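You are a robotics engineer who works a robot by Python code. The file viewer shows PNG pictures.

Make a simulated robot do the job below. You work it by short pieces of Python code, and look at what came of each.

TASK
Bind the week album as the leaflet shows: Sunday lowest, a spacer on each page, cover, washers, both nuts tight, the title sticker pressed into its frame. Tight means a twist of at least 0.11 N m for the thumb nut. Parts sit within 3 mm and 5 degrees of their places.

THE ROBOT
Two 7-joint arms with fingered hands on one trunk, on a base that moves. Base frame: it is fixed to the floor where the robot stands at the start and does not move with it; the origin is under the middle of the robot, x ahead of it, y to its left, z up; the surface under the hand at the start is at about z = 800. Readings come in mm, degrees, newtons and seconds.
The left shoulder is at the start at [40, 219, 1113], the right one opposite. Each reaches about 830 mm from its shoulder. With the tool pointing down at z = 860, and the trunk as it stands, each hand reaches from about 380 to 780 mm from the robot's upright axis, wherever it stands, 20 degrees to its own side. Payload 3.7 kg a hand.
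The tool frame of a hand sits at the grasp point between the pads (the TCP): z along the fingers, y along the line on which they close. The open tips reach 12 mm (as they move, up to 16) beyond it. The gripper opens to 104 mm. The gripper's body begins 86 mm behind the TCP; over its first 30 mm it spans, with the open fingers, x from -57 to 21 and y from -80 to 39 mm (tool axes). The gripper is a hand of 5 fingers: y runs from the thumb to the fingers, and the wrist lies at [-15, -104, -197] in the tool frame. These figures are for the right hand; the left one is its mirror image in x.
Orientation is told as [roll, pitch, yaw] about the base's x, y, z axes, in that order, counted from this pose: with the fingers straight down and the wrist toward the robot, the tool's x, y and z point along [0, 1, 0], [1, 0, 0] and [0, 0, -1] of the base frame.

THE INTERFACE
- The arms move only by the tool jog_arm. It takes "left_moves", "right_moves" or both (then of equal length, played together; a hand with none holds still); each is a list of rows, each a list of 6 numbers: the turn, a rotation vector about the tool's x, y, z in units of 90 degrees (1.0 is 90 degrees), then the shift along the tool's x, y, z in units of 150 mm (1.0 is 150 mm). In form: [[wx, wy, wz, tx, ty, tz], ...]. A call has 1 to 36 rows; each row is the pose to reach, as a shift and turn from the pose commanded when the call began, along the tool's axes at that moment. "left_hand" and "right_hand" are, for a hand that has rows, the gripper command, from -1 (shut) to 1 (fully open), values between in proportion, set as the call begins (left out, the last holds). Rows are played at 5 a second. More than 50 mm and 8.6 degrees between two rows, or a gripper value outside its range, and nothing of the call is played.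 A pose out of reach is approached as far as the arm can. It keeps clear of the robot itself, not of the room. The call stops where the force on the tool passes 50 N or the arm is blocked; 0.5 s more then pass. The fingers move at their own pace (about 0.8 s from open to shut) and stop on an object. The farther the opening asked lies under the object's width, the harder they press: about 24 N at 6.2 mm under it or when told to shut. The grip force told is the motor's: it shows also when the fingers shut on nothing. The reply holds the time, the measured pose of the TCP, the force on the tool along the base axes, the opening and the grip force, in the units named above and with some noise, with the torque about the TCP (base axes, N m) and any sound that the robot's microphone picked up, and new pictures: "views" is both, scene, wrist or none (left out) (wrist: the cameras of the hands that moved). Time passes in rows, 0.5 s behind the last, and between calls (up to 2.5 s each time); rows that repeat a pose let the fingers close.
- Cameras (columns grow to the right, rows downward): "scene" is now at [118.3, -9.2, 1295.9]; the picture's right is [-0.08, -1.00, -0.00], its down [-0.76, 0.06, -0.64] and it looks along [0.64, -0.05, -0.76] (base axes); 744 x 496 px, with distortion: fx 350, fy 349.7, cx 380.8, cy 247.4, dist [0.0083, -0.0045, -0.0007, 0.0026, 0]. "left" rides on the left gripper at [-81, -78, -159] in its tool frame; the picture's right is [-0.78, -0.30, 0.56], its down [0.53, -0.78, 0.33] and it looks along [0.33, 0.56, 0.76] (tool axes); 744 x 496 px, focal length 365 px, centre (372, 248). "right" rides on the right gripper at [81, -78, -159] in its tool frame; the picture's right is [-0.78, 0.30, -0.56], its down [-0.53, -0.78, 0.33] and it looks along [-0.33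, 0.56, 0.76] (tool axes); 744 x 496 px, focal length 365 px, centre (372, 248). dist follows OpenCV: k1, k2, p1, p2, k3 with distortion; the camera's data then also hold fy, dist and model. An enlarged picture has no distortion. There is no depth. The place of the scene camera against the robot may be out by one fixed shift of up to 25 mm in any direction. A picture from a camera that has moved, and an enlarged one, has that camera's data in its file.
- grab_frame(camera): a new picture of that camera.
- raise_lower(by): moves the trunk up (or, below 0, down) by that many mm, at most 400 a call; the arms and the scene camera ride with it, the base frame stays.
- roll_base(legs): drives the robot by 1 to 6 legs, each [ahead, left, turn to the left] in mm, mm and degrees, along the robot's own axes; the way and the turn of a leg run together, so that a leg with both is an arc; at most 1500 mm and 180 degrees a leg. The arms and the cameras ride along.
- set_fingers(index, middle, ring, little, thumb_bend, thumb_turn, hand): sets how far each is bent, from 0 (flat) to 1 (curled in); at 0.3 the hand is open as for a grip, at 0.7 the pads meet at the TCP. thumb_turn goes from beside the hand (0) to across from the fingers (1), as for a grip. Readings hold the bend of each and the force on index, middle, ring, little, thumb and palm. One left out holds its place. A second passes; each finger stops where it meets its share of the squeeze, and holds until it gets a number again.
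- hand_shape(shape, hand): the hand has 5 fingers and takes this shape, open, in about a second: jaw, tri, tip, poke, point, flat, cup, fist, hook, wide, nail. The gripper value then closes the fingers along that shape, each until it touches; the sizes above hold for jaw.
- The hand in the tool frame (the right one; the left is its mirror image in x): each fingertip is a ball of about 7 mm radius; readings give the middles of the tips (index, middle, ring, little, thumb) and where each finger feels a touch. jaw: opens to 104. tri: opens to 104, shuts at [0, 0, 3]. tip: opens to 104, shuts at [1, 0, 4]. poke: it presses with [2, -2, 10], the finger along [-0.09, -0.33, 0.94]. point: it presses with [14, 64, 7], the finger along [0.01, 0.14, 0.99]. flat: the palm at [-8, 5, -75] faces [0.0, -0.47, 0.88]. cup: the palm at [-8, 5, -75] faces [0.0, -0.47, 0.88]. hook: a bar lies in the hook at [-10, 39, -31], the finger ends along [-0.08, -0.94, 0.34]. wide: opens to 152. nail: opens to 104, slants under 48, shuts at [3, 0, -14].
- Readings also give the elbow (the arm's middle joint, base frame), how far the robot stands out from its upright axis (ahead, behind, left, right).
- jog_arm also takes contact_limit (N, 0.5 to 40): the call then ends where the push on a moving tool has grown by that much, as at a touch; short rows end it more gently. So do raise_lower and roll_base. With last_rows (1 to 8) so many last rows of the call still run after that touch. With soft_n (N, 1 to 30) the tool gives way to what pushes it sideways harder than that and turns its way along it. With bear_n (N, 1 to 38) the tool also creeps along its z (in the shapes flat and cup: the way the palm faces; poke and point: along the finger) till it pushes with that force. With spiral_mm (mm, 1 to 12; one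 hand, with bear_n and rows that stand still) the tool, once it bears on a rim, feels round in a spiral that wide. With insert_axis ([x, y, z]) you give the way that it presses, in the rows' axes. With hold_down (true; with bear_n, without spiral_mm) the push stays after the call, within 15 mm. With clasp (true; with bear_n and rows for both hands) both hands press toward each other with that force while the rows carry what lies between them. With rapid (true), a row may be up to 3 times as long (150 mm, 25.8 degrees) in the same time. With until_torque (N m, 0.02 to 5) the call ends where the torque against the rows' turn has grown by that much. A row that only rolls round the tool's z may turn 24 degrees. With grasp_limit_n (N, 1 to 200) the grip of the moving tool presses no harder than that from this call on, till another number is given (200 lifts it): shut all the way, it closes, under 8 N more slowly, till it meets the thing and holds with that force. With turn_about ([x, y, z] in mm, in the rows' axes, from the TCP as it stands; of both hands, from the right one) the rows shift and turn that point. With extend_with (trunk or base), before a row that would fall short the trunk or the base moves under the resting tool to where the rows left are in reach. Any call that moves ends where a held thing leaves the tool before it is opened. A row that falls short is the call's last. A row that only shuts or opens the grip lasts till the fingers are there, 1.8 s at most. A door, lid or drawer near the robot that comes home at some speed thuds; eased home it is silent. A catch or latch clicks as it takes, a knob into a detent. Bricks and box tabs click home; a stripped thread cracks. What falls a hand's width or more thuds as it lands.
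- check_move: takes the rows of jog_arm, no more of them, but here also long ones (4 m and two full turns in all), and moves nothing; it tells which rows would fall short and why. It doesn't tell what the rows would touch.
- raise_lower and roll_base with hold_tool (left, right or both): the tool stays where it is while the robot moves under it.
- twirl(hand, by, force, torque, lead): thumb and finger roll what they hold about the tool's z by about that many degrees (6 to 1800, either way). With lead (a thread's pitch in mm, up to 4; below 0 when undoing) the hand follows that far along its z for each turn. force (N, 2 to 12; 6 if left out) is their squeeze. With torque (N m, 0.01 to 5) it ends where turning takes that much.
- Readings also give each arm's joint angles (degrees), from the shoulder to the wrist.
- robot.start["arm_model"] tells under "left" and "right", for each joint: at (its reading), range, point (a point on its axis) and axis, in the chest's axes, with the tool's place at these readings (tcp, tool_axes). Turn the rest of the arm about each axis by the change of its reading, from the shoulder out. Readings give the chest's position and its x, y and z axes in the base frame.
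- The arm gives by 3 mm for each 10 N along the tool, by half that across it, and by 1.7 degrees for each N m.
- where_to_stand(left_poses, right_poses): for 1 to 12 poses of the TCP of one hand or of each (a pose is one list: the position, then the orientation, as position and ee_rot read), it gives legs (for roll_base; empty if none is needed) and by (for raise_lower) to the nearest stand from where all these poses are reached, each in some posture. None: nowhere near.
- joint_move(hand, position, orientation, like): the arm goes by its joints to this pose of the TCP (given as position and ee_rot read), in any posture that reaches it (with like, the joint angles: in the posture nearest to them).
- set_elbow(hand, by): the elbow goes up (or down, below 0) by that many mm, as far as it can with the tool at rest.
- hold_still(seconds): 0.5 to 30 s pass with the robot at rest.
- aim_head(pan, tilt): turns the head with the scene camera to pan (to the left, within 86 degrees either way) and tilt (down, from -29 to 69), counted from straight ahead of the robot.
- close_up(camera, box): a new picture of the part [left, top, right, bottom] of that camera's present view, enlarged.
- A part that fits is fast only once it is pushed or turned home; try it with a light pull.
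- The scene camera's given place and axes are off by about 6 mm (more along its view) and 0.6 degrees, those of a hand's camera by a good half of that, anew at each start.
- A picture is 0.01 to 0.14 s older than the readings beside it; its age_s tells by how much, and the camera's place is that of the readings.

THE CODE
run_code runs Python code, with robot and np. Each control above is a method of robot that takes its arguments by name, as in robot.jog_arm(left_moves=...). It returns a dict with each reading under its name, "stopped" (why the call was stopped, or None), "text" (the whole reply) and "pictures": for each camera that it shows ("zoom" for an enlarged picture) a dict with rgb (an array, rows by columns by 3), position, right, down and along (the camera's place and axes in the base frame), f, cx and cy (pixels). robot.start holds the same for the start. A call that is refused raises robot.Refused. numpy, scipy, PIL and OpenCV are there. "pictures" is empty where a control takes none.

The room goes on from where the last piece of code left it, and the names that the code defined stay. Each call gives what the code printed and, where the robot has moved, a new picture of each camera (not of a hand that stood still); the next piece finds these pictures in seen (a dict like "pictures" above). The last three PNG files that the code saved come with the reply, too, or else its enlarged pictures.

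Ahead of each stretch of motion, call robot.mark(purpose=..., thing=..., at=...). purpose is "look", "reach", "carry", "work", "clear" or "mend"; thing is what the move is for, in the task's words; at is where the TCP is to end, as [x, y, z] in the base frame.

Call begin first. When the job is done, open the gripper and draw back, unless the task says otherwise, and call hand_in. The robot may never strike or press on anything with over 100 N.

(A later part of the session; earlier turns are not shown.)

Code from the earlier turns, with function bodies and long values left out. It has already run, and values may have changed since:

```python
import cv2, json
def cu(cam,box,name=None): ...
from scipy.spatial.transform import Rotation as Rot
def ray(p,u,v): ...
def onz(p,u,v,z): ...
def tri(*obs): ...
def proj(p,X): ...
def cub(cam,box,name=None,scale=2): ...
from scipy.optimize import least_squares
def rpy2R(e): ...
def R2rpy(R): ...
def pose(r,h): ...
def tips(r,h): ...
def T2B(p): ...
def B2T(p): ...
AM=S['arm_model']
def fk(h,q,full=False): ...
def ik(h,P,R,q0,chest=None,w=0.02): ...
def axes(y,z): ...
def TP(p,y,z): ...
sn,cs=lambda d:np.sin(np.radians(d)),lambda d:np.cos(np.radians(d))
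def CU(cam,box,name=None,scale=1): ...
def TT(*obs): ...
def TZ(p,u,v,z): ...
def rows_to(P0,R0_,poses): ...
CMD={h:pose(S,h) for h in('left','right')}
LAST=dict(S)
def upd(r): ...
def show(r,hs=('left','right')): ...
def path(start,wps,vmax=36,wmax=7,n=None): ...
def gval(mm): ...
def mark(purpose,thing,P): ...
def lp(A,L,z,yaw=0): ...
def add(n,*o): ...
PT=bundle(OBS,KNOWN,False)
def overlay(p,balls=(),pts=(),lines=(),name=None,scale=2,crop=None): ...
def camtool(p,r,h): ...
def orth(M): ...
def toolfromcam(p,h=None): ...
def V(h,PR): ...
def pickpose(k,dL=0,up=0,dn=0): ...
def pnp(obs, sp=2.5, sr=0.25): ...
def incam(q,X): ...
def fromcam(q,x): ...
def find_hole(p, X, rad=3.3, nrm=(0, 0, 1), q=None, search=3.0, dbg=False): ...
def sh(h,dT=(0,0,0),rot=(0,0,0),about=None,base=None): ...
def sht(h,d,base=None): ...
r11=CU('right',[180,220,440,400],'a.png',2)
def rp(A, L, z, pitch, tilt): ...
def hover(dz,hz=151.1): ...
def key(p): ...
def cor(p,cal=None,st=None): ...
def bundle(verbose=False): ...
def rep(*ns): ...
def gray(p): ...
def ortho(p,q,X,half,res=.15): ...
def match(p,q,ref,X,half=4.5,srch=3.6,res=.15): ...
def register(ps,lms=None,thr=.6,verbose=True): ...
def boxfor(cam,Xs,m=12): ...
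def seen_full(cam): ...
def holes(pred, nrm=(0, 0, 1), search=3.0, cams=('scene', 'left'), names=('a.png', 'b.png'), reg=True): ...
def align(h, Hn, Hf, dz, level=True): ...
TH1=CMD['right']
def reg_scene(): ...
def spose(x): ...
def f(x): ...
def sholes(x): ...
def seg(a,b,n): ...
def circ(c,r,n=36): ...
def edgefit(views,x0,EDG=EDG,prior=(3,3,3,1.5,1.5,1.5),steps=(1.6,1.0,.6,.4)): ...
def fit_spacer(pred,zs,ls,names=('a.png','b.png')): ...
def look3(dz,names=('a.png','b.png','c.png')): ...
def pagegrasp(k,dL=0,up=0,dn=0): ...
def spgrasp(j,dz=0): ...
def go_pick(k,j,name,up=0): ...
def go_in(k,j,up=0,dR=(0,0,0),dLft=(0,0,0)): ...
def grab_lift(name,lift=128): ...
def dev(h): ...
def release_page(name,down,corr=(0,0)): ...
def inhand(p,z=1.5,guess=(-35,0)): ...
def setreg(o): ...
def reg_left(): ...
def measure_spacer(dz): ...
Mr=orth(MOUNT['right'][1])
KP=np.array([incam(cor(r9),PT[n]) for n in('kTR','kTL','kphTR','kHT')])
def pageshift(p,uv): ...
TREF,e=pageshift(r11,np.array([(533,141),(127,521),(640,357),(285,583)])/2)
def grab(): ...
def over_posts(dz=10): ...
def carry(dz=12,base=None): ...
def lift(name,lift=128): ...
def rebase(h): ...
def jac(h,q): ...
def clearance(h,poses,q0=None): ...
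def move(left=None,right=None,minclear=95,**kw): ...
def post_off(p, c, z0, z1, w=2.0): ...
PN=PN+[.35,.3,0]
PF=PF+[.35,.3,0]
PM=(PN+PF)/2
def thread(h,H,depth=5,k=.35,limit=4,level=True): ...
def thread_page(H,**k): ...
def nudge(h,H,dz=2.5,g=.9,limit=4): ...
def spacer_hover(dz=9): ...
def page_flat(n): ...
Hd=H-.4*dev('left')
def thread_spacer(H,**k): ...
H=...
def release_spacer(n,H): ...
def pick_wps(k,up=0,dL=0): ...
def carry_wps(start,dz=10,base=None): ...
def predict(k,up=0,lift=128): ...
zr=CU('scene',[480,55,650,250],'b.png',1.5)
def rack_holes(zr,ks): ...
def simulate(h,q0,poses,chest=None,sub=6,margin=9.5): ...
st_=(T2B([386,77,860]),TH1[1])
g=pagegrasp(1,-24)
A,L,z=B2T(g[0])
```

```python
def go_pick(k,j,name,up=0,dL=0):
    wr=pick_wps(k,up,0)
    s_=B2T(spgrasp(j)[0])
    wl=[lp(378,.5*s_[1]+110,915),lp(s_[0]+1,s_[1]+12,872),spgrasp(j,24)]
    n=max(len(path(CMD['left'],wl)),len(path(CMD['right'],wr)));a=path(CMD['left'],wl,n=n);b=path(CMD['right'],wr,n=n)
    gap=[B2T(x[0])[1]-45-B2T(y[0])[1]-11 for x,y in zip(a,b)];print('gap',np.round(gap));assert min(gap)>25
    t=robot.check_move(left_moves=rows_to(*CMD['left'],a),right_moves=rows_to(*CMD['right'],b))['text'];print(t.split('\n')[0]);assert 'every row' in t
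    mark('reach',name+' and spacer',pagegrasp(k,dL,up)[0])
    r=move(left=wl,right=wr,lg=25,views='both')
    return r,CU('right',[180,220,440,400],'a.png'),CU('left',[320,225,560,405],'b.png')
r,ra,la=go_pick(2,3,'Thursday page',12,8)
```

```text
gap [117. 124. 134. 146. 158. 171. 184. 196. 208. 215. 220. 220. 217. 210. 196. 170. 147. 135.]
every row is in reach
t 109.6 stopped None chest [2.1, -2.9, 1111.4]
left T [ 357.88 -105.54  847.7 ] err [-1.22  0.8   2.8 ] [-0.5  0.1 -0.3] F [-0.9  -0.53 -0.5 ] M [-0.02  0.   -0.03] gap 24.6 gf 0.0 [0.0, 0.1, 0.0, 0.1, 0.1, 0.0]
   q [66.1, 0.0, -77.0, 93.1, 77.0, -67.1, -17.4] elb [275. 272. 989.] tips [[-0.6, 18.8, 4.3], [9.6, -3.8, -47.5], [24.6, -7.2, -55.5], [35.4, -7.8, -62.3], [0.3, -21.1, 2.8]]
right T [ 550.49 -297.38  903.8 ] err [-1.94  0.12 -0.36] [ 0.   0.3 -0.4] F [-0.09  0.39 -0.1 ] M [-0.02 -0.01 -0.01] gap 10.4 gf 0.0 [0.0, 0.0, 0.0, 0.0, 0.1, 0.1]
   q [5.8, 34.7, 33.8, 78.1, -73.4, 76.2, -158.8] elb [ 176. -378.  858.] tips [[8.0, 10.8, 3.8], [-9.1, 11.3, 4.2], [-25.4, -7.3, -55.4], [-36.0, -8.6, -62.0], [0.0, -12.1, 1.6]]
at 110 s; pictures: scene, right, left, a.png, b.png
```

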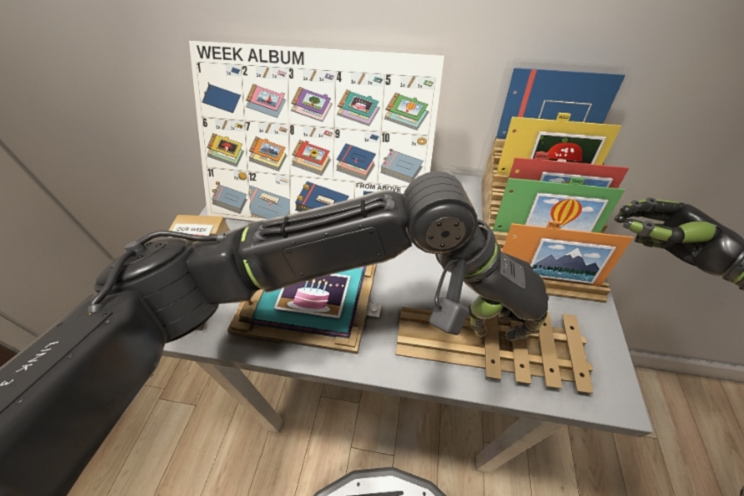

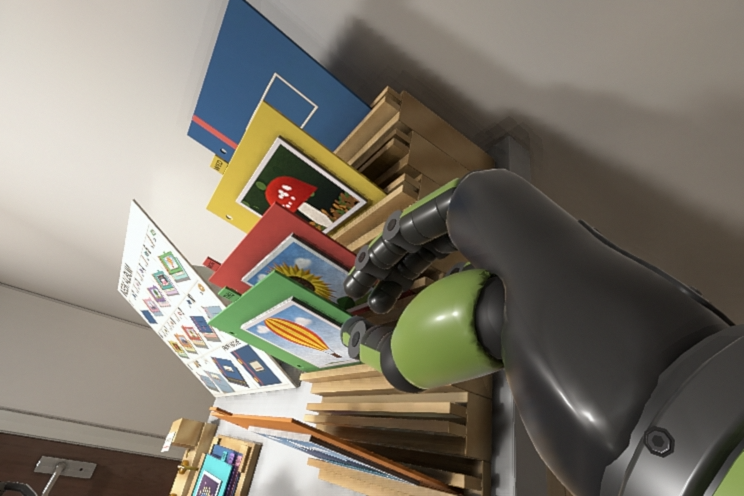

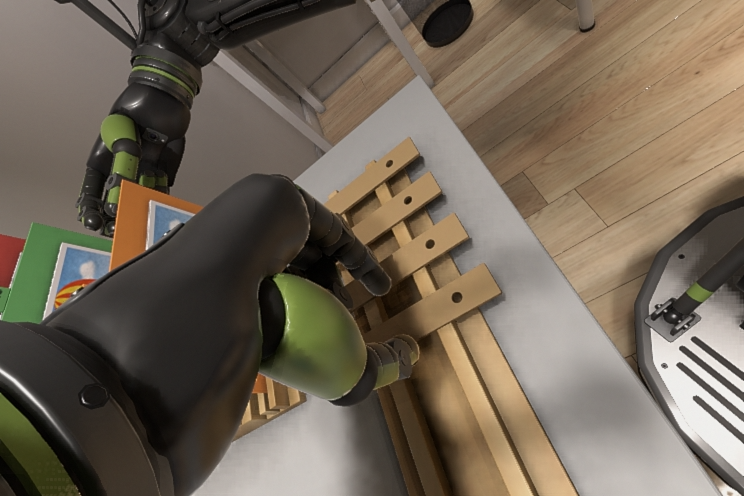

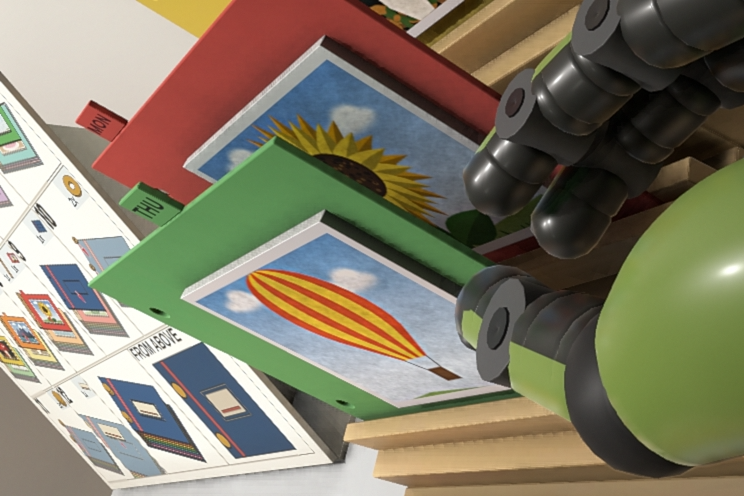

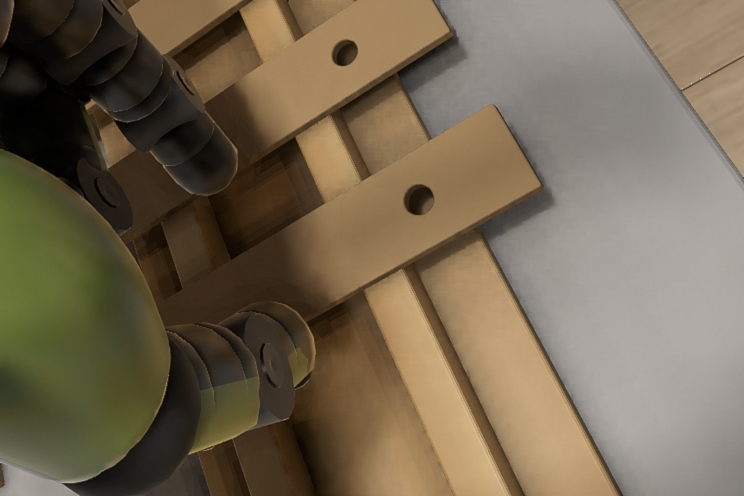

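```python
t,e=pageshift(ra,[(273,139),(89,284),(321,220),(158,311)]);print('to go (tool)',t-TREF,e,'planned',CMD['right'][1].T@(pagegrasp(2,8,12)[0]-CMD['right'][0]))
def sp_offset(la,h=None):
    # spacer on the rails, seen from the hovering left hand: near hole in tool axes against the good grip
    zt=B2T(toolfromcam(la)[0])[2]-821.3+1.5
    d,s=inhand(la,zt,guess=(-38,0));return d-np.array([-39.2,-0.2]),zt,s
print(sp_offset(la),B2T(toolfromcam(la)[0]),B2T(toolfromcam(ra)[0]))
```

```text
to go (tool) [-11.7    5.45  31.73] 3.131246204120316 planned [-0. -0. 32.]
(array([ 3.28, -1.44]), np.float64(27.2425799377736), np.float32(9.019396)) [ 357.78 -103.55  847.04] [ 549.37 -296.12  907.02]
at 110 s; pictures: none, as the robot has not moved
```

```python
r=move(left=[sh('left',(2.5,1.0,-12.5))],right=[sht('right',(0,3.8,12))],vmax=9,views='both')
ra=CU('right',[180,220,440,400],'a.png');la=CU('left',[320,225,560,405],'b.png')
print(sp_offset(la),B2T(toolfromcam(la)[0]),B2T(toolfromcam(ra)[0]))
def corner_track(p,t0):
    # edge fit of the page (in the rack) in the right camera: translation against the good grasp
    q=dict(p);q['position']=np.zeros(3);q['right'],q['down'],q['along']=np.eye(3)
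    TR,TL,PH,HT=KP;ex=(TL-TR)/np.linalg.norm(TL-TR);dn=Mr.T@np.array([-1.,0,0]);dn-=ex*(dn@ex);dn/=np.linalg.norm(dn)
    E=[(TL+dn*s,dn) for s in np.linspace(3,60,14)]+[(TR+dn*s,dn) for s in np.linspace(3,30,12)]+[(TR+ex*s,ex) for s in np.linspace(3,160,30)]+[(PH+dn*s,dn) for s in np.linspace(2,22,8)]+[(PH+ex*s,ex) for s in np.linspace(2,98,16)]
    Pm=np.array([e[0] for e in E]);Tm=np.array([e[1] for e in E]);im=cv2.GaussianBlur(np.sqrt(p['rgb'].astype(np.float32)+8),(0,0),.8);t=np.array(t0,float)
    for w in(16,8,4,2.5):
        W=Pm+t@Mr;uv=proj(q,W);tv=proj(q,W+.01*Tm)-uv;tv/=np.linalg.norm(tv,axis=1)[:,None];nv=tv[:,::-1]*[1,-1];ss=np.arange(-w,w+.01,.25)
        def smp(o):
            G=(uv[:,None]+nv[:,None]*(ss+o)[None,:,None]-.5).astype(np.float32);return cv2.remap(im,G[...,0],G[...,1],cv2.INTER_LINEAR,borderMode=cv2.BORDER_REPLICATE)
        tg=uv+nv*ss[np.linalg.norm(smp(.8)-smp(-.8),axis=2).argmax(1)][:,None]
        t=least_squares(lambda x:np.r_[((proj(q,Pm+x@Mr)-tg)*nv).sum(1)/1.5,(x-t0)/3],t,loss='cauchy').x
    return t
TREF2=corner_track(r11,TREF);print(TREF2-TREF)
print('to go',corner_track(ra,TREF+[-12,1,20])-TREF2)
```

```text
t 110.8 stopped None chest [2.3, -2.8, 1111.4]
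left T [ 362.06 -104.53  835.2 ] err [0.46 0.81 2.8 ] [-0.5  0.1 -0.3] F [ 0.87 -0.2  -0.2 ] M [-0.02 -0.04 -0.02] gap 24.6 gf 0.0 [0.0, 0.1, 0.0, 0.0, 0.0, 0.0]
   q [64.9, 0.2, -77.7, 92.0, 76.5, -66.1, -19.0] elb [272. 274. 980.] tips [[-0.6, 18.8, 4.3], [9.6, -3.8, -47.5], [24.6, -7.2, -55.5], [35.4, -7.8, -62.3], [0.3, -21.1, 2.8]]
right T [ 555.11 -287.61  903.5 ] err [-1.09 -2.11 -0.12] [ 0.1   0.4  -0.31] F [-0.68 -0.17  0.5 ] M [0.   0.02 0.01] gap 10.4 gf 0.0 [0.0, 0.0, 0.0, 0.0, 0.1, 0.0]
   q [6.2, 33.9, 32.6, 79.1, -74.2, 74.9, -158.3] elb [ 179. -374.  857.] tips [[8.0, 10.8, 3.8], [-9.1, 11.3, 4.2], [-25.4, -7.3, -55.4], [-36.0, -8.6, -62.0], [0.0, -12.1, 1.6]]
(array([0.74, 0.36]), np.float64(15.717774502309794), np.float32(9.31139)) [ 360.81 -103.22  835.52] [ 552.78 -284.74  903.89]
[ 0.37 -1.11 -3.67]
to go [-11.46   1.67  24.16]
at 111 s; pictures: scene, right, left, a.png, b.png
```

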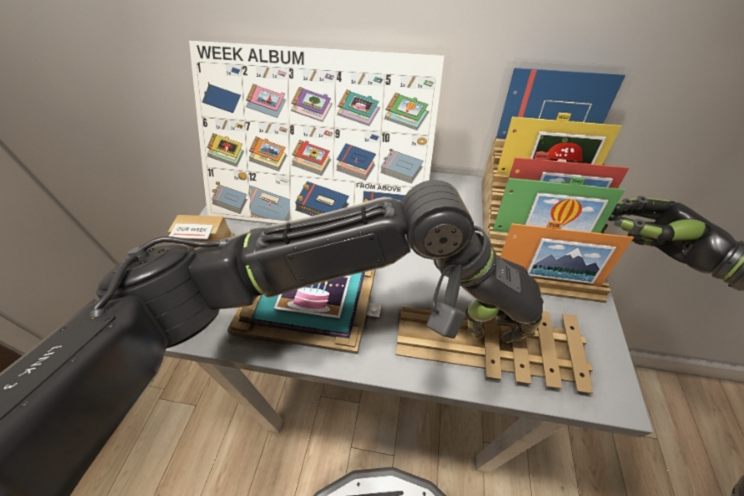

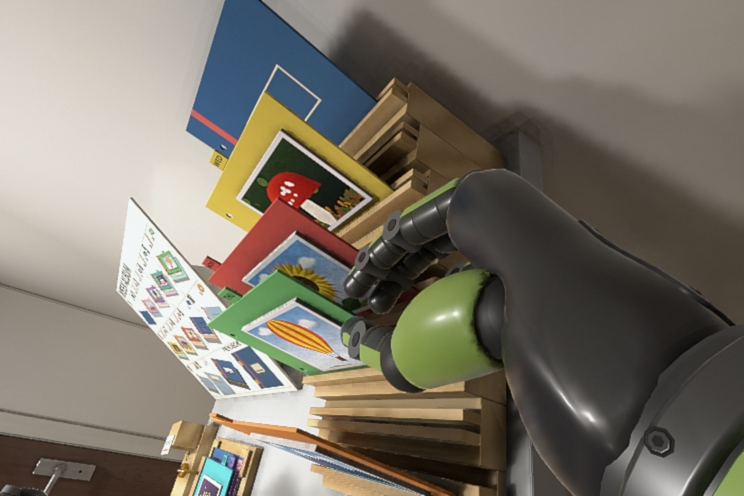

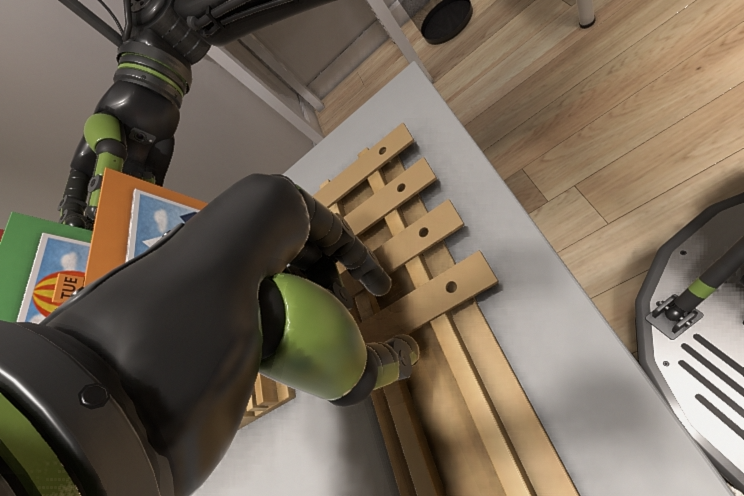

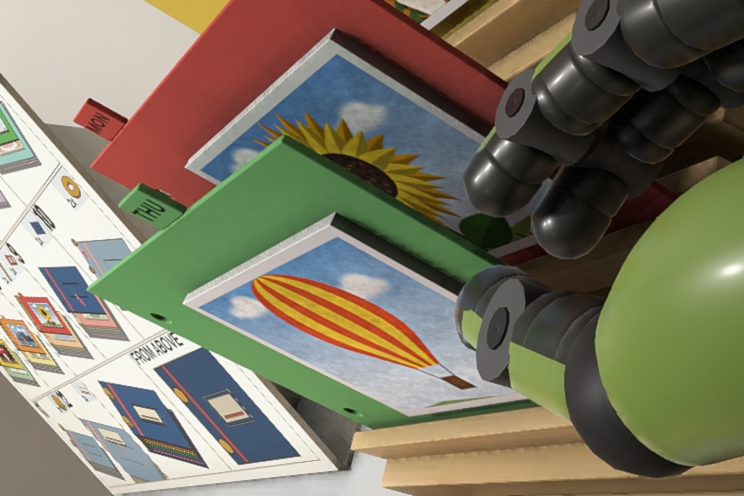

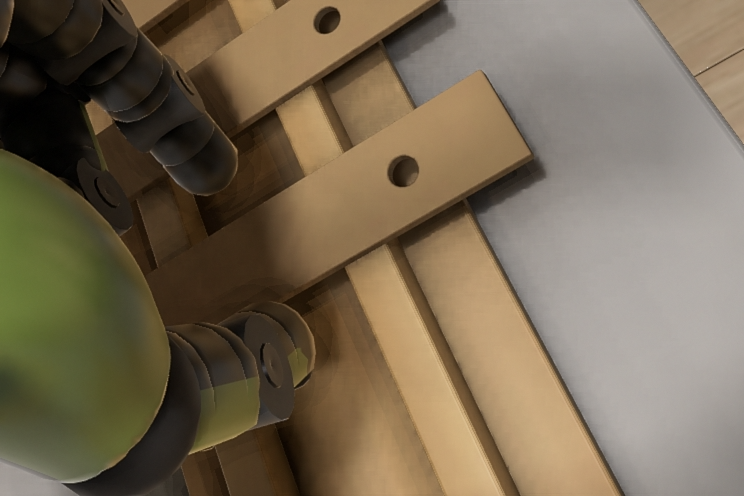

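```python
r=move(left=[sh('left',(.7,-.2,-14.4))],right=[sht('right',(0,-.3,21))],vmax=8,contact_limit=3,views='both')
ra=CU('right',[180,220,440,400],'a.png');la=CU('left',[320,225,560,405],'b.png')
print(sp_offset(la),'to go',corner_track(ra,TREF+[-12,0,0])-TREF)
```

```text
t 112.2 stopped stopped in row 4 (right hand): the force on the tool changed by as much as was asked; the commanded pose now lies on the row's line, as far along as the tool got chest [1.6, -2.9, 1111.4]
left T [ 361.01 -104.88  828.3 ] err [0. 0. 0.] [0. 0. 0.] F [ 0.22 -0.05  0.5 ] M [-0.01  0.02 -0.01] gap 24.6 gf 0.1 [0.0, 0.0, 0.0, 0.0, 0.0, 0.1]
   q [64.2, 0.3, -78.1, 91.6, 76.0, -65.6, -19.6] elb [269. 274. 976.] tips [[-0.6, 18.8, 4.3], [9.6, -3.8, -47.5], [24.6, -7.2, -55.5], [35.4, -7.8, -62.3], [0.3, -21.1, 2.8]]
right T [ 555.79 -276.02  903.7 ] err [0. 0. 0.] [0. 0. 0.] F [-2.68 -2.09  1.4 ] M [ 0.01 -0.01 -0.05] gap 10.3 gf 0.0 [0.1, 2.6, 0.0, 0.1, 0.0, 0.0]
   q [5.9, 33.1, 31.8, 81.0, -74.9, 73.6, -157.4] elb [ 177. -373.  855.] tips [[8.0, 10.8, 3.8], [-9.0, 10.3, 2.8], [-25.4, -7.3, -55.4], [-36.0, -8.6, -62.0], [0.0, -12.1, 1.6]]
  >> right_touch: [-, [-7.3, 31.7, -2.8], -, -, -]
STOP: stopped in row 4 (right hand): the force on the tool changed by as much as was asked; the commanded pose now lies on the row's line, as far along as the tool got
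(array([0.67, 0.34]), np.float64(7.694484324595237), np.float32(9.4899)) to go [-11.42  -2.14   0.87]
at 112 s; pictures: scene, right, left, a.png, b.png
```

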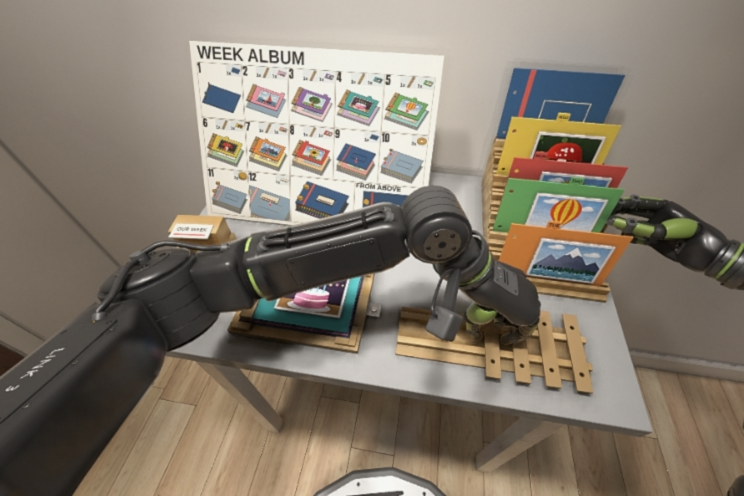

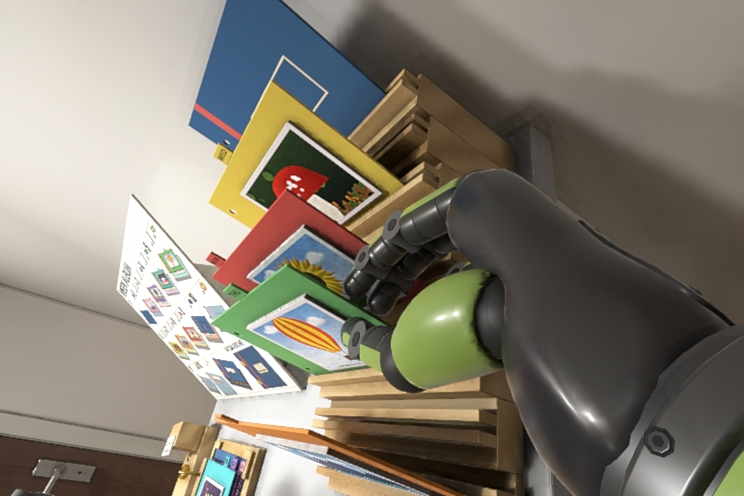

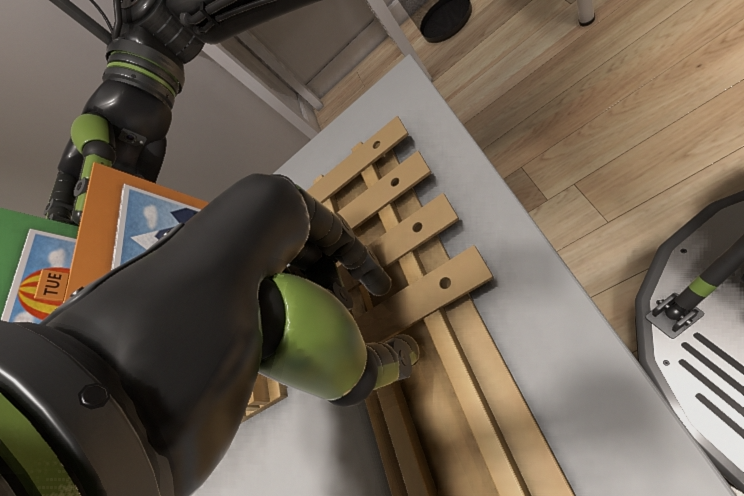

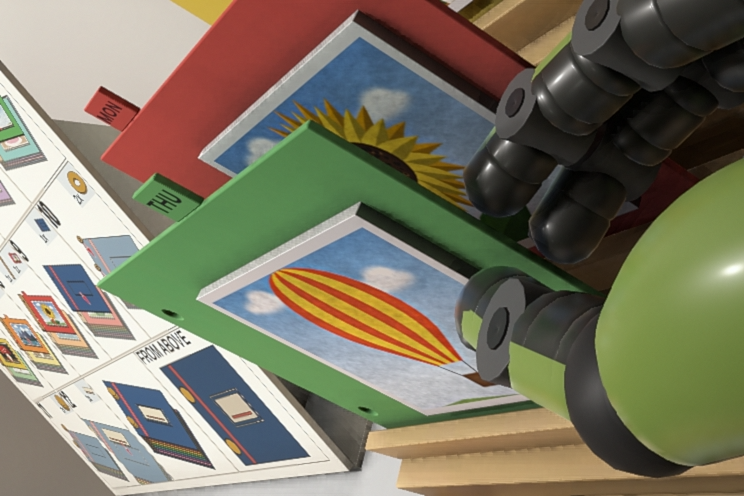

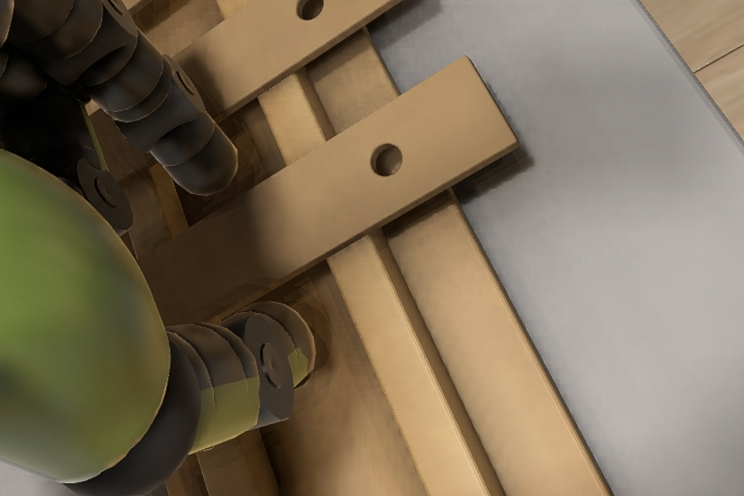

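```python
piv=CMD['right'][0]+CMD['right'][1]@np.array([-69.,0,0])
def tip(deg,dz): return sht('right',(0,0,dz),base=sh('right',rot=(0,-deg,0),about=piv))
rows=[tip(2,0),tip(3.5,1.5),tip(5.2,3.5),tip(6.8,6),tip(7,9)]
r=move(left=[sh('left',(.6*f,0,-6.4*f)) for f in(.2,.4,.6,.8,1)],right=rows,raw=True,rg=5.9,contact_limit=4,views='both')
ra=CU('right',[180,220,440,400],'a.png');la=CU('left',[320,225,560,405],'b.png')
print(sp_offset(la))
```

```text
Traceback (most recent call last):
  File "code74", line 5, in <module>
    r=move(left=[sh('left',(.6*f,0,-6.4*f)) for f in(.2,.4,.6,.8,1)],right=rows,raw=True,rg=5.9,contact_limit=4,views='both')
  File "code60", line 17, in move
    if c<minclear: raise RuntimeError(f'{h} elbow clearance {c:.0f}')
                   ^^^^^^^^^^^^^^^^^^^^^^^^^^^^^^^^^^^^^^^^^^^^^^^^^^
RuntimeError: right elbow clearance 67
at 112 s; pictures: none, as the robot has not moved
```

```python
c,Q,E=clearance('right',rows);print(c);print(Q.round());print(E.round())
cp,cR=np.array(LAST['chest position']),np.array(LAST['chest axes']).T
print(B2T(cp+fk('right',LAST['right_joint angles'],True)[2]@cR.T).round())
print(robot.check_move(right_moves=rows_to(*CMD['right'],rows+[sht('right',(128,0,0),base=rows[-1])]))['text'])
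```

```text
66.86274615273425
[[   5.   32.   33.   81.  -74.   74. -160.]
 [   5.   31.   33.   81.  -74.   74. -162.]
 [   8.   28.   37.   82.  -78.   78. -163.]
 [  11.   23.   42.   82.  -83.   83. -163.]
 [  11.   23.   41.   82.  -83.   82. -163.]]
[[ 174. -367.  851.]
 [ 173. -364.  849.]
 [ 179. -345.  841.]
 [ 190. -322.  833.]
 [ 189. -320.  832.]]
[[  75. -138. 1112.]
 [  91. -205. 1112.]
 [ 112. -253. 1032.]
 [ 177. -371.  855.]
 [ 265. -410.  859.]
 [ 448. -472.  907.]
 [ 481. -428.  902.]]
every row is in reach
right fingertips at the last pose, as now bent (base frame): [[484.0, -387.0, 1040.0], [482.0, -388.0, 1023.0], [451.0, -440.0, 1007.0], [448.0, -446.0, 996.0], [461.0, -383.0, 1032.0]]
at 112 s; pictures: scene
```

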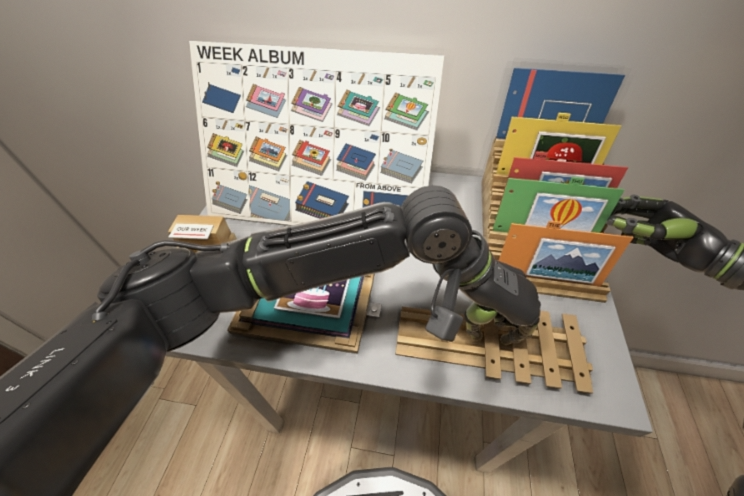

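```python
def tip(deg,dy,dz): return sht('right',(0,dy,dz),base=sh('right',rot=(0,-deg,0),about=piv))
rows=[tip(.6,-1.5,0),tip(1.1,-2.6,1.5),tip(1.6,-3.8,3.5),tip(2,-4.8,6),tip(2,-5,9)]
print(clearance('right',rows)[0])
r=move(left=[sh('left',(.6*f,0,-6.4*f)) for f in(.2,.4,.6,.8,1)],right=rows,raw=True,rg=5.9,contact_limit=4,views='both',minclear=85)
ra=CU('right',[180,220,440,400],'a.png');la=CU('left',[320,225,560,405],'b.png')
print(sp_offset(la))
```

```text
107.0429654819841
t 114.0 stopped stopped in row 5 (right hand): the force on the tool changed by as much as was asked; the commanded pose now lies on the row's line, as far along as the tool got chest [2.7, -2.4, 1109.8]
left T [ 363.29 -104.53  821.1 ] err [0. 0. 0.] [0. 0. 0.] F [ 0.17 -0.68 -0.9 ] M [ 0.01 -0.01 -0.01] gap 24.6 gf 0.1 [0.1, 0.0, 0.0, 0.1, 0.1, 0.0]
   q [63.6, 0.4, -78.5, 91.1, 75.6, -65.1, -20.2] elb [267. 273. 971.] tips [[-0.6, 18.8, 4.3], [9.6, -3.8, -47.5], [24.6, -7.2, -55.5], [35.4, -7.8, -62.3], [0.3, -21.1, 2.8]]
right T [ 550.42 -268.79  903.4 ] err [0. 0. 0.] [0. 0. 0.] F [ 4.87 -1.39 -0.3 ] M [ 0.01  0.01 -0.04] gap 5.4 gf 0.0 [0.0, 1.0, 0.0, 0.0, 5.7, 0.0]
   q [4.6, 31.5, 32.5, 83.5, -74.8, 72.6, -158.5] elb [ 168. -365.  850.] tips [[9.3, 10.4, 3.7], [-8.8, 8.9, 3.2], [-25.4, -7.3, -55.4], [-36.0, -8.6, -62.0], [1.0, -5.4, 2.5]]
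  >> right_touch: [-, [-8.5, 35.7, -10.6], -, -, [-2.7, -12.7, 5.5]]
STOP: stopped in row 5 (right hand): the force on the tool changed by as much as was asked; the commanded pose now lies on the row's line, as far along as the tool got
(array([-0.88,  0.67]), np.float64(1.4775963826107272), np.float32(9.242435))
at 114 s; pictures: scene, right, left, a.png, b.png
```

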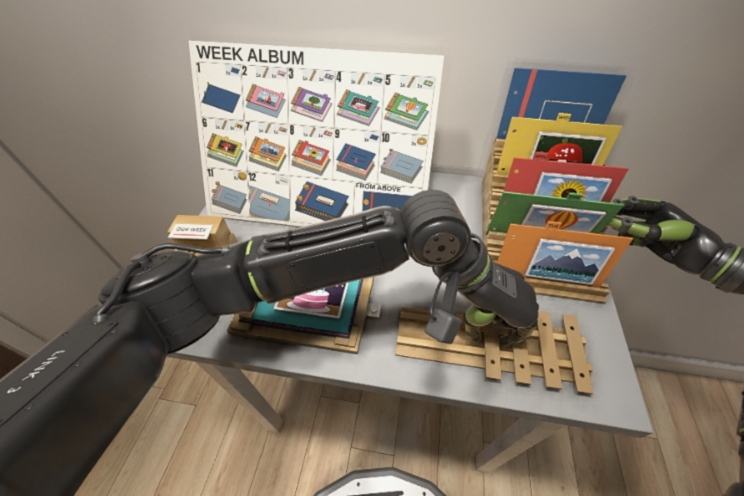

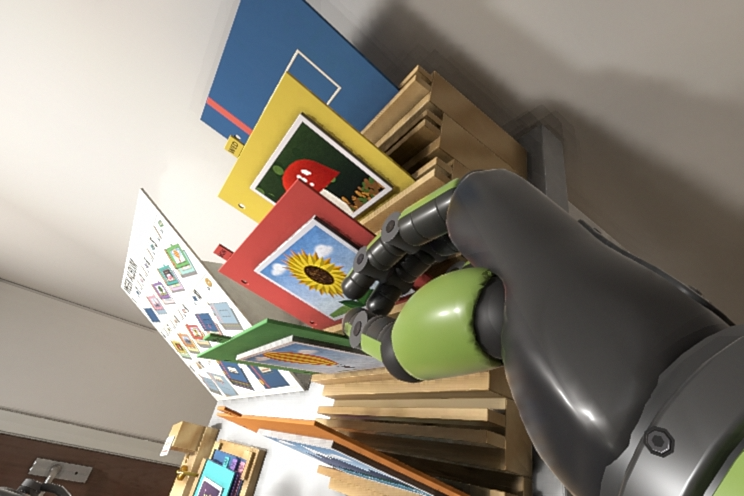

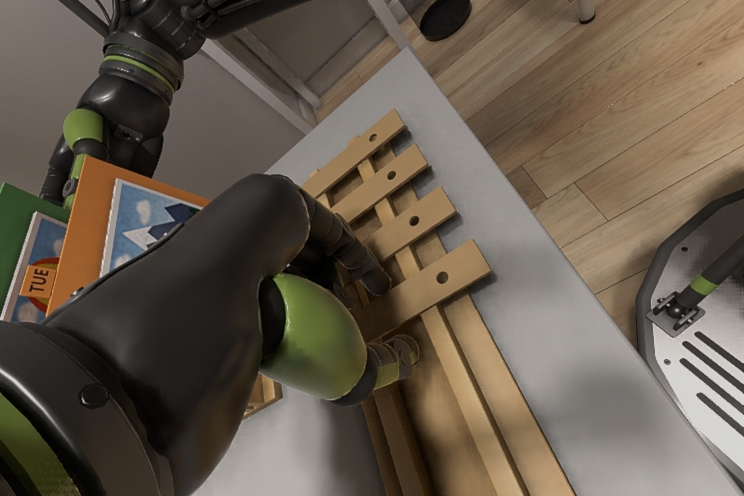

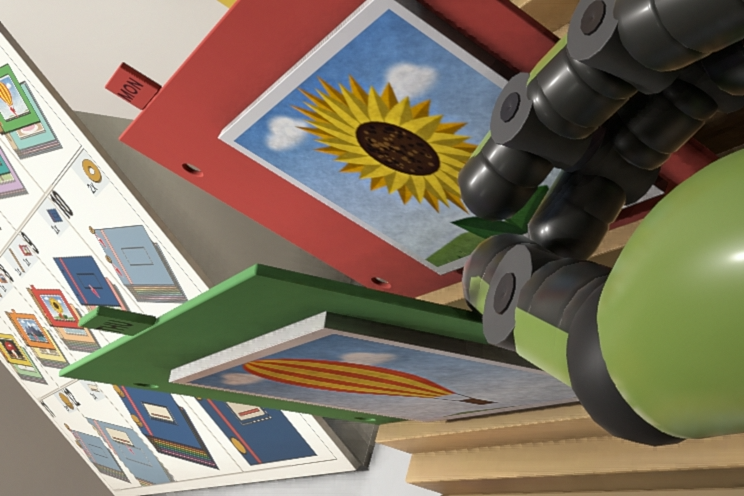

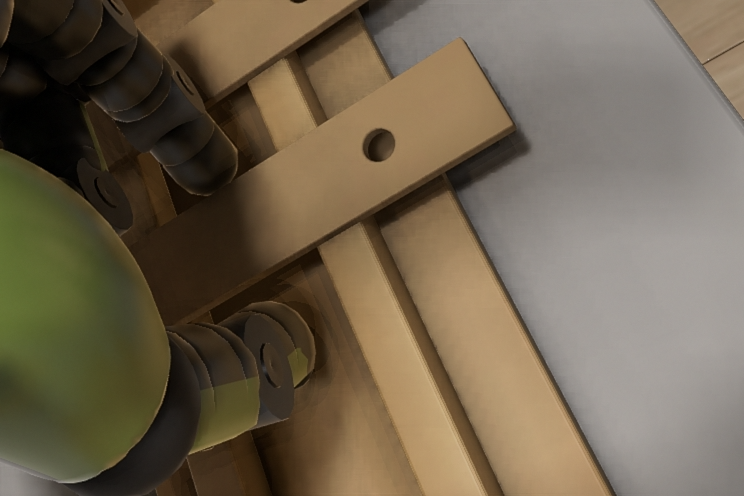

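```python
mark('mend','Thursday page',sht('right',(0,0,-28))[0])
r=move(right=[sht('right',(0,0,-28))],vmax=9,views='both',minclear=85)
ra=CU('right',[170,270,410,440],'a.png',2);zr=CU('scene',[480,150,670,290],'b.png',2)
```

```text
t 116.3 stopped None chest [1.5, -3.0, 1110.7]
right T [ 548.49 -296.33  904.9 ] err [ 2.02 -0.14  1.54] [0.12 0.16 0.02] F [ 0.8  -0.73 -0.4 ] M [ 0.03 -0.05  0.01] gap 6.2 gf 0.1 [0.0, 0.1, 0.0, 0.0, 0.1, 0.0]
   q [5.3, 34.1, 34.0, 78.6, -72.6, 75.6, -160.9] elb [ 175. -377.  859.] tips [[9.3, 10.4, 3.7], [-8.1, 10.0, 4.3], [-25.4, -7.3, -55.4], [-36.0, -8.6, -62.0], [-0.2, -11.3, 2.6]]
at 116 s; pictures: scene, right, a.png, b.png
```

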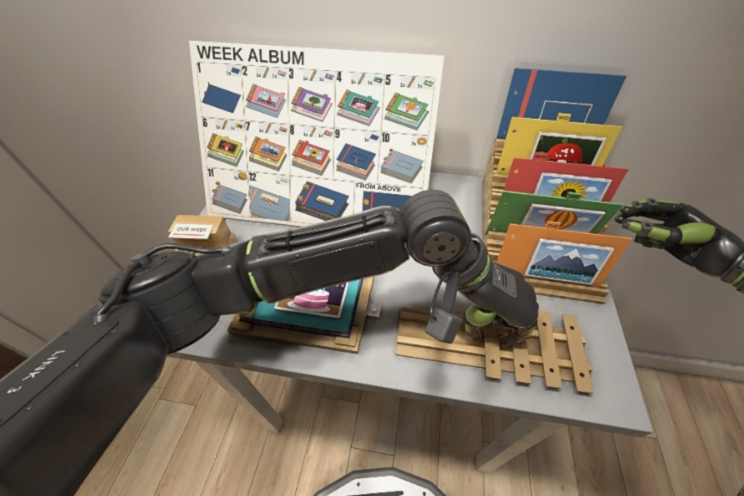

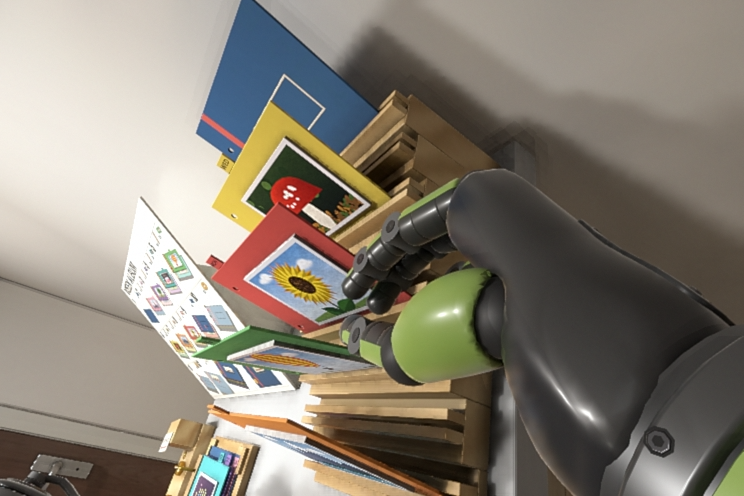

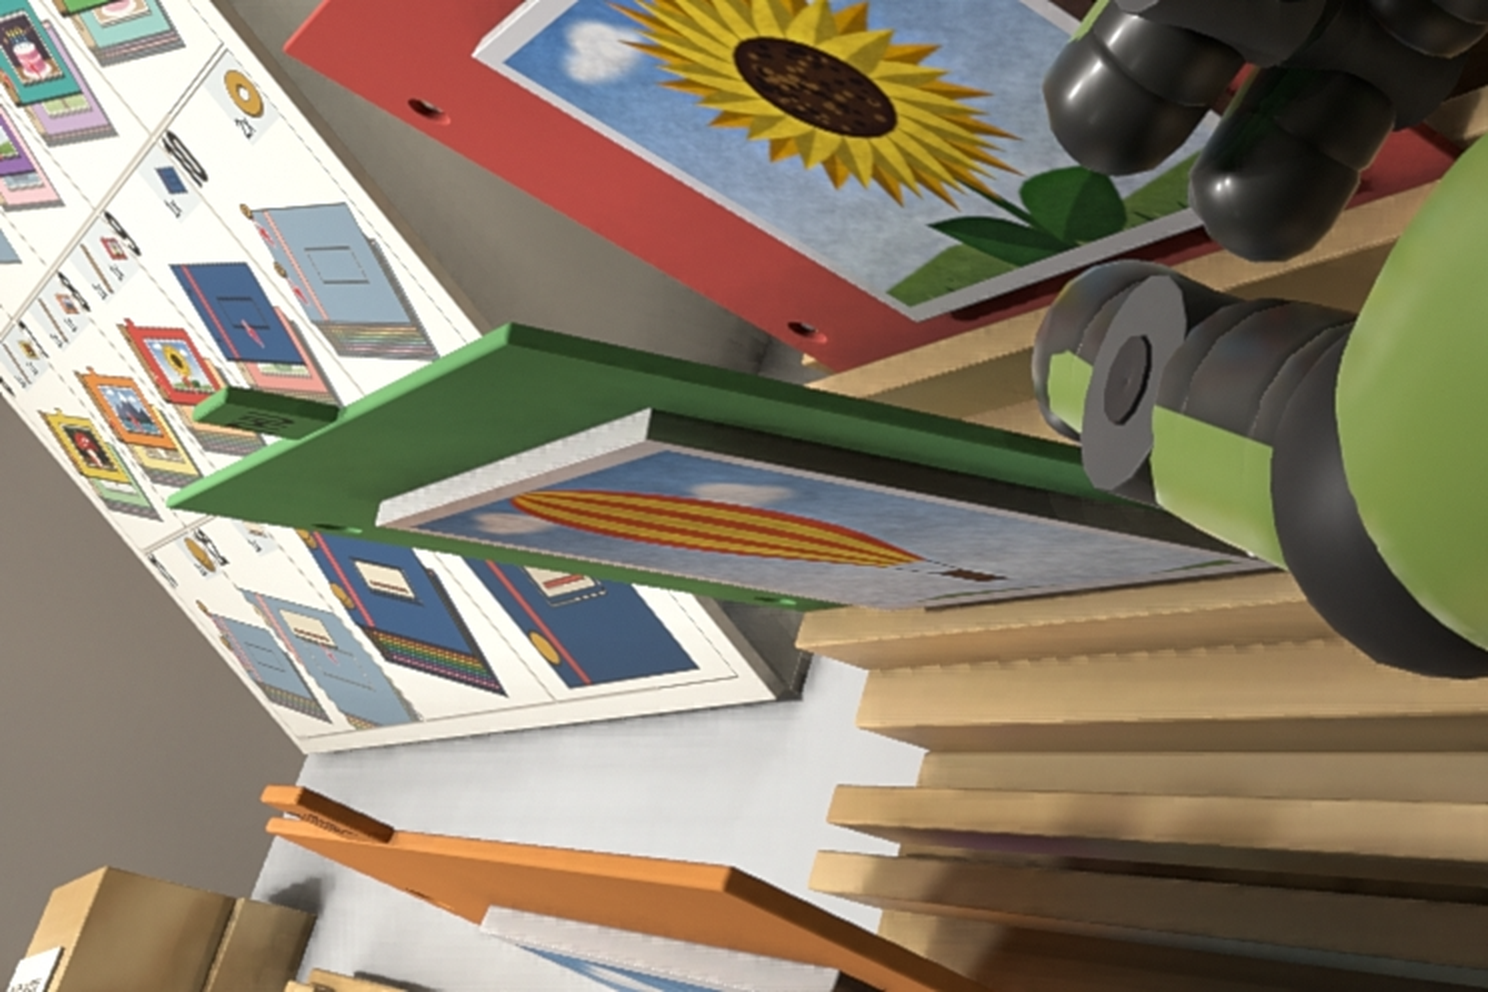

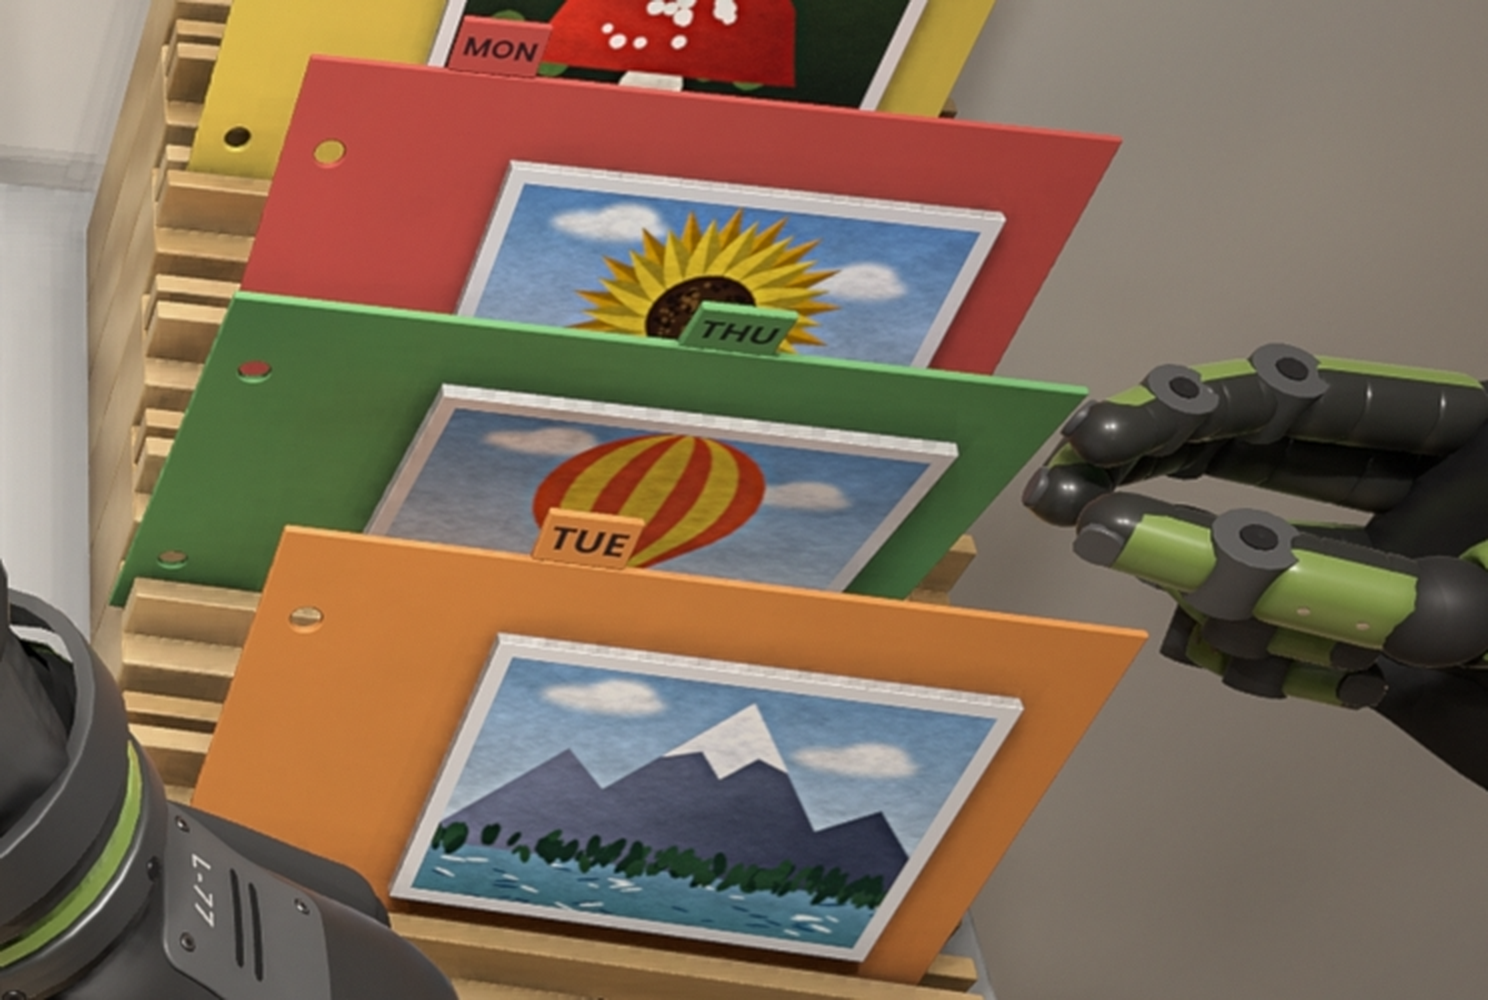

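```python
# register the right camera on the red and orange corners and the fingertips, then triangulate the green page
pts={'gTR':((1088,392),(505,344)),'gTL':((235,296),(168,504)),'gphTR':((957,457),(645,441)),'gphTL':((443,396),(377,524)),'oTR':((1148,637),(722,891)),'rTL':((311,58),(284,48)),'rphTL':((512,168),(473,54)),
'thumb':((1122,522),(1118,345)),'index':((1105,430),(1118,105)),'middle':((1062,492),(1266,192))}
W={}
for n,(a,b) in pts.items():
    W[n],e=TT((zr,a[0]/2,a[1]/2),(ra,b[0]/2,b[1]/2));print(n,W[n],e)
print('reported tips',B2T(tips(LAST,'right'))[[4,0,1]])
print('lean',np.degrees(np.arctan2(W['gTR'][0]-(476.7+2*34.25-1.3),W['gTR'][2]-(809+28))))
```

```text
gTR [ 527.7  -262.53  949.66] [0.97 0.97]
gTL [531.08 -97.26 949.97] [0.45 0.45]
gphTR [ 527.44 -247.03  929.96] [0.54 0.54]
gphTL [ 529.55 -144.95  930.24] [0.42 0.42]
oTR [ 490.18 -278.19  921.61] [0.58 0.58]
rTL [ 595.57 -113.55  964.28] [0.27 0.27]
rphTL [ 588.7  -161.2   945.55] [0.38 0.38]
thumb [ 537.8  -293.45  907.08] [0.79 0.79]
index [ 559.28 -292.69  912.76] [1.28 1.28]
middle [ 557.87 -292.3   895.15] [1.13 1.13]
reported tips [[ 537.26 -293.63  905.98]
 [ 559.9  -292.73  912.96]
 [ 557.54 -292.11  895.72]]
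lean -8.182622774413764
at 116 s; pictures: none, as the robot has not moved
```

```python
cur=B2T(pose(LAST,'right')[0])+[0,0,.3]
a=sh('right',np.array([536,-284,912])-cur);b=sh('right',np.array([535.3,-274,912])-cur);c=sh('right',np.array([535.3,-257.5,912])-cur)
print(clearance('right',path(CMD['right'],[a,b,c]))[0])
mark('mend','Thursday page',c[0])
r=move(right=[a,b,c],rg=15,vmax=7,contact_limit=3,views='both',minclear=85)
ra=CU('right',[180,220,440,400],'a.png',1.5);zr=CU('scene',[560,170,690,270],'b.png',1.5)
```

```text
109.35130067342182
t 118.7 stopped None chest [1.4, -2.7, 1110.7]
right T [ 534.66 -256.06  909.  ] err [ 1.38  1.3  -1.16] [0.12 0.26 0.02] F [ 0.34  0.29 -0.2 ] M [ 0.   -0.01  0.01] gap 16.1 gf 0.0 [0.1, 0.0, 0.1, 0.0, 0.0, 0.0]
   q [1.4, 30.5, 33.0, 88.8, -74.8, 71.1, -156.2] elb [ 151. -363.  843.] tips [[9.0, 15.1, 3.9], [-7.2, 14.0, 3.7], [-25.4, -7.3, -55.4], [-36.0, -8.6, -62.0], [-0.7, -15.7, 3.0]]
at 119 s; pictures: scene, right, a.png, b.png
```

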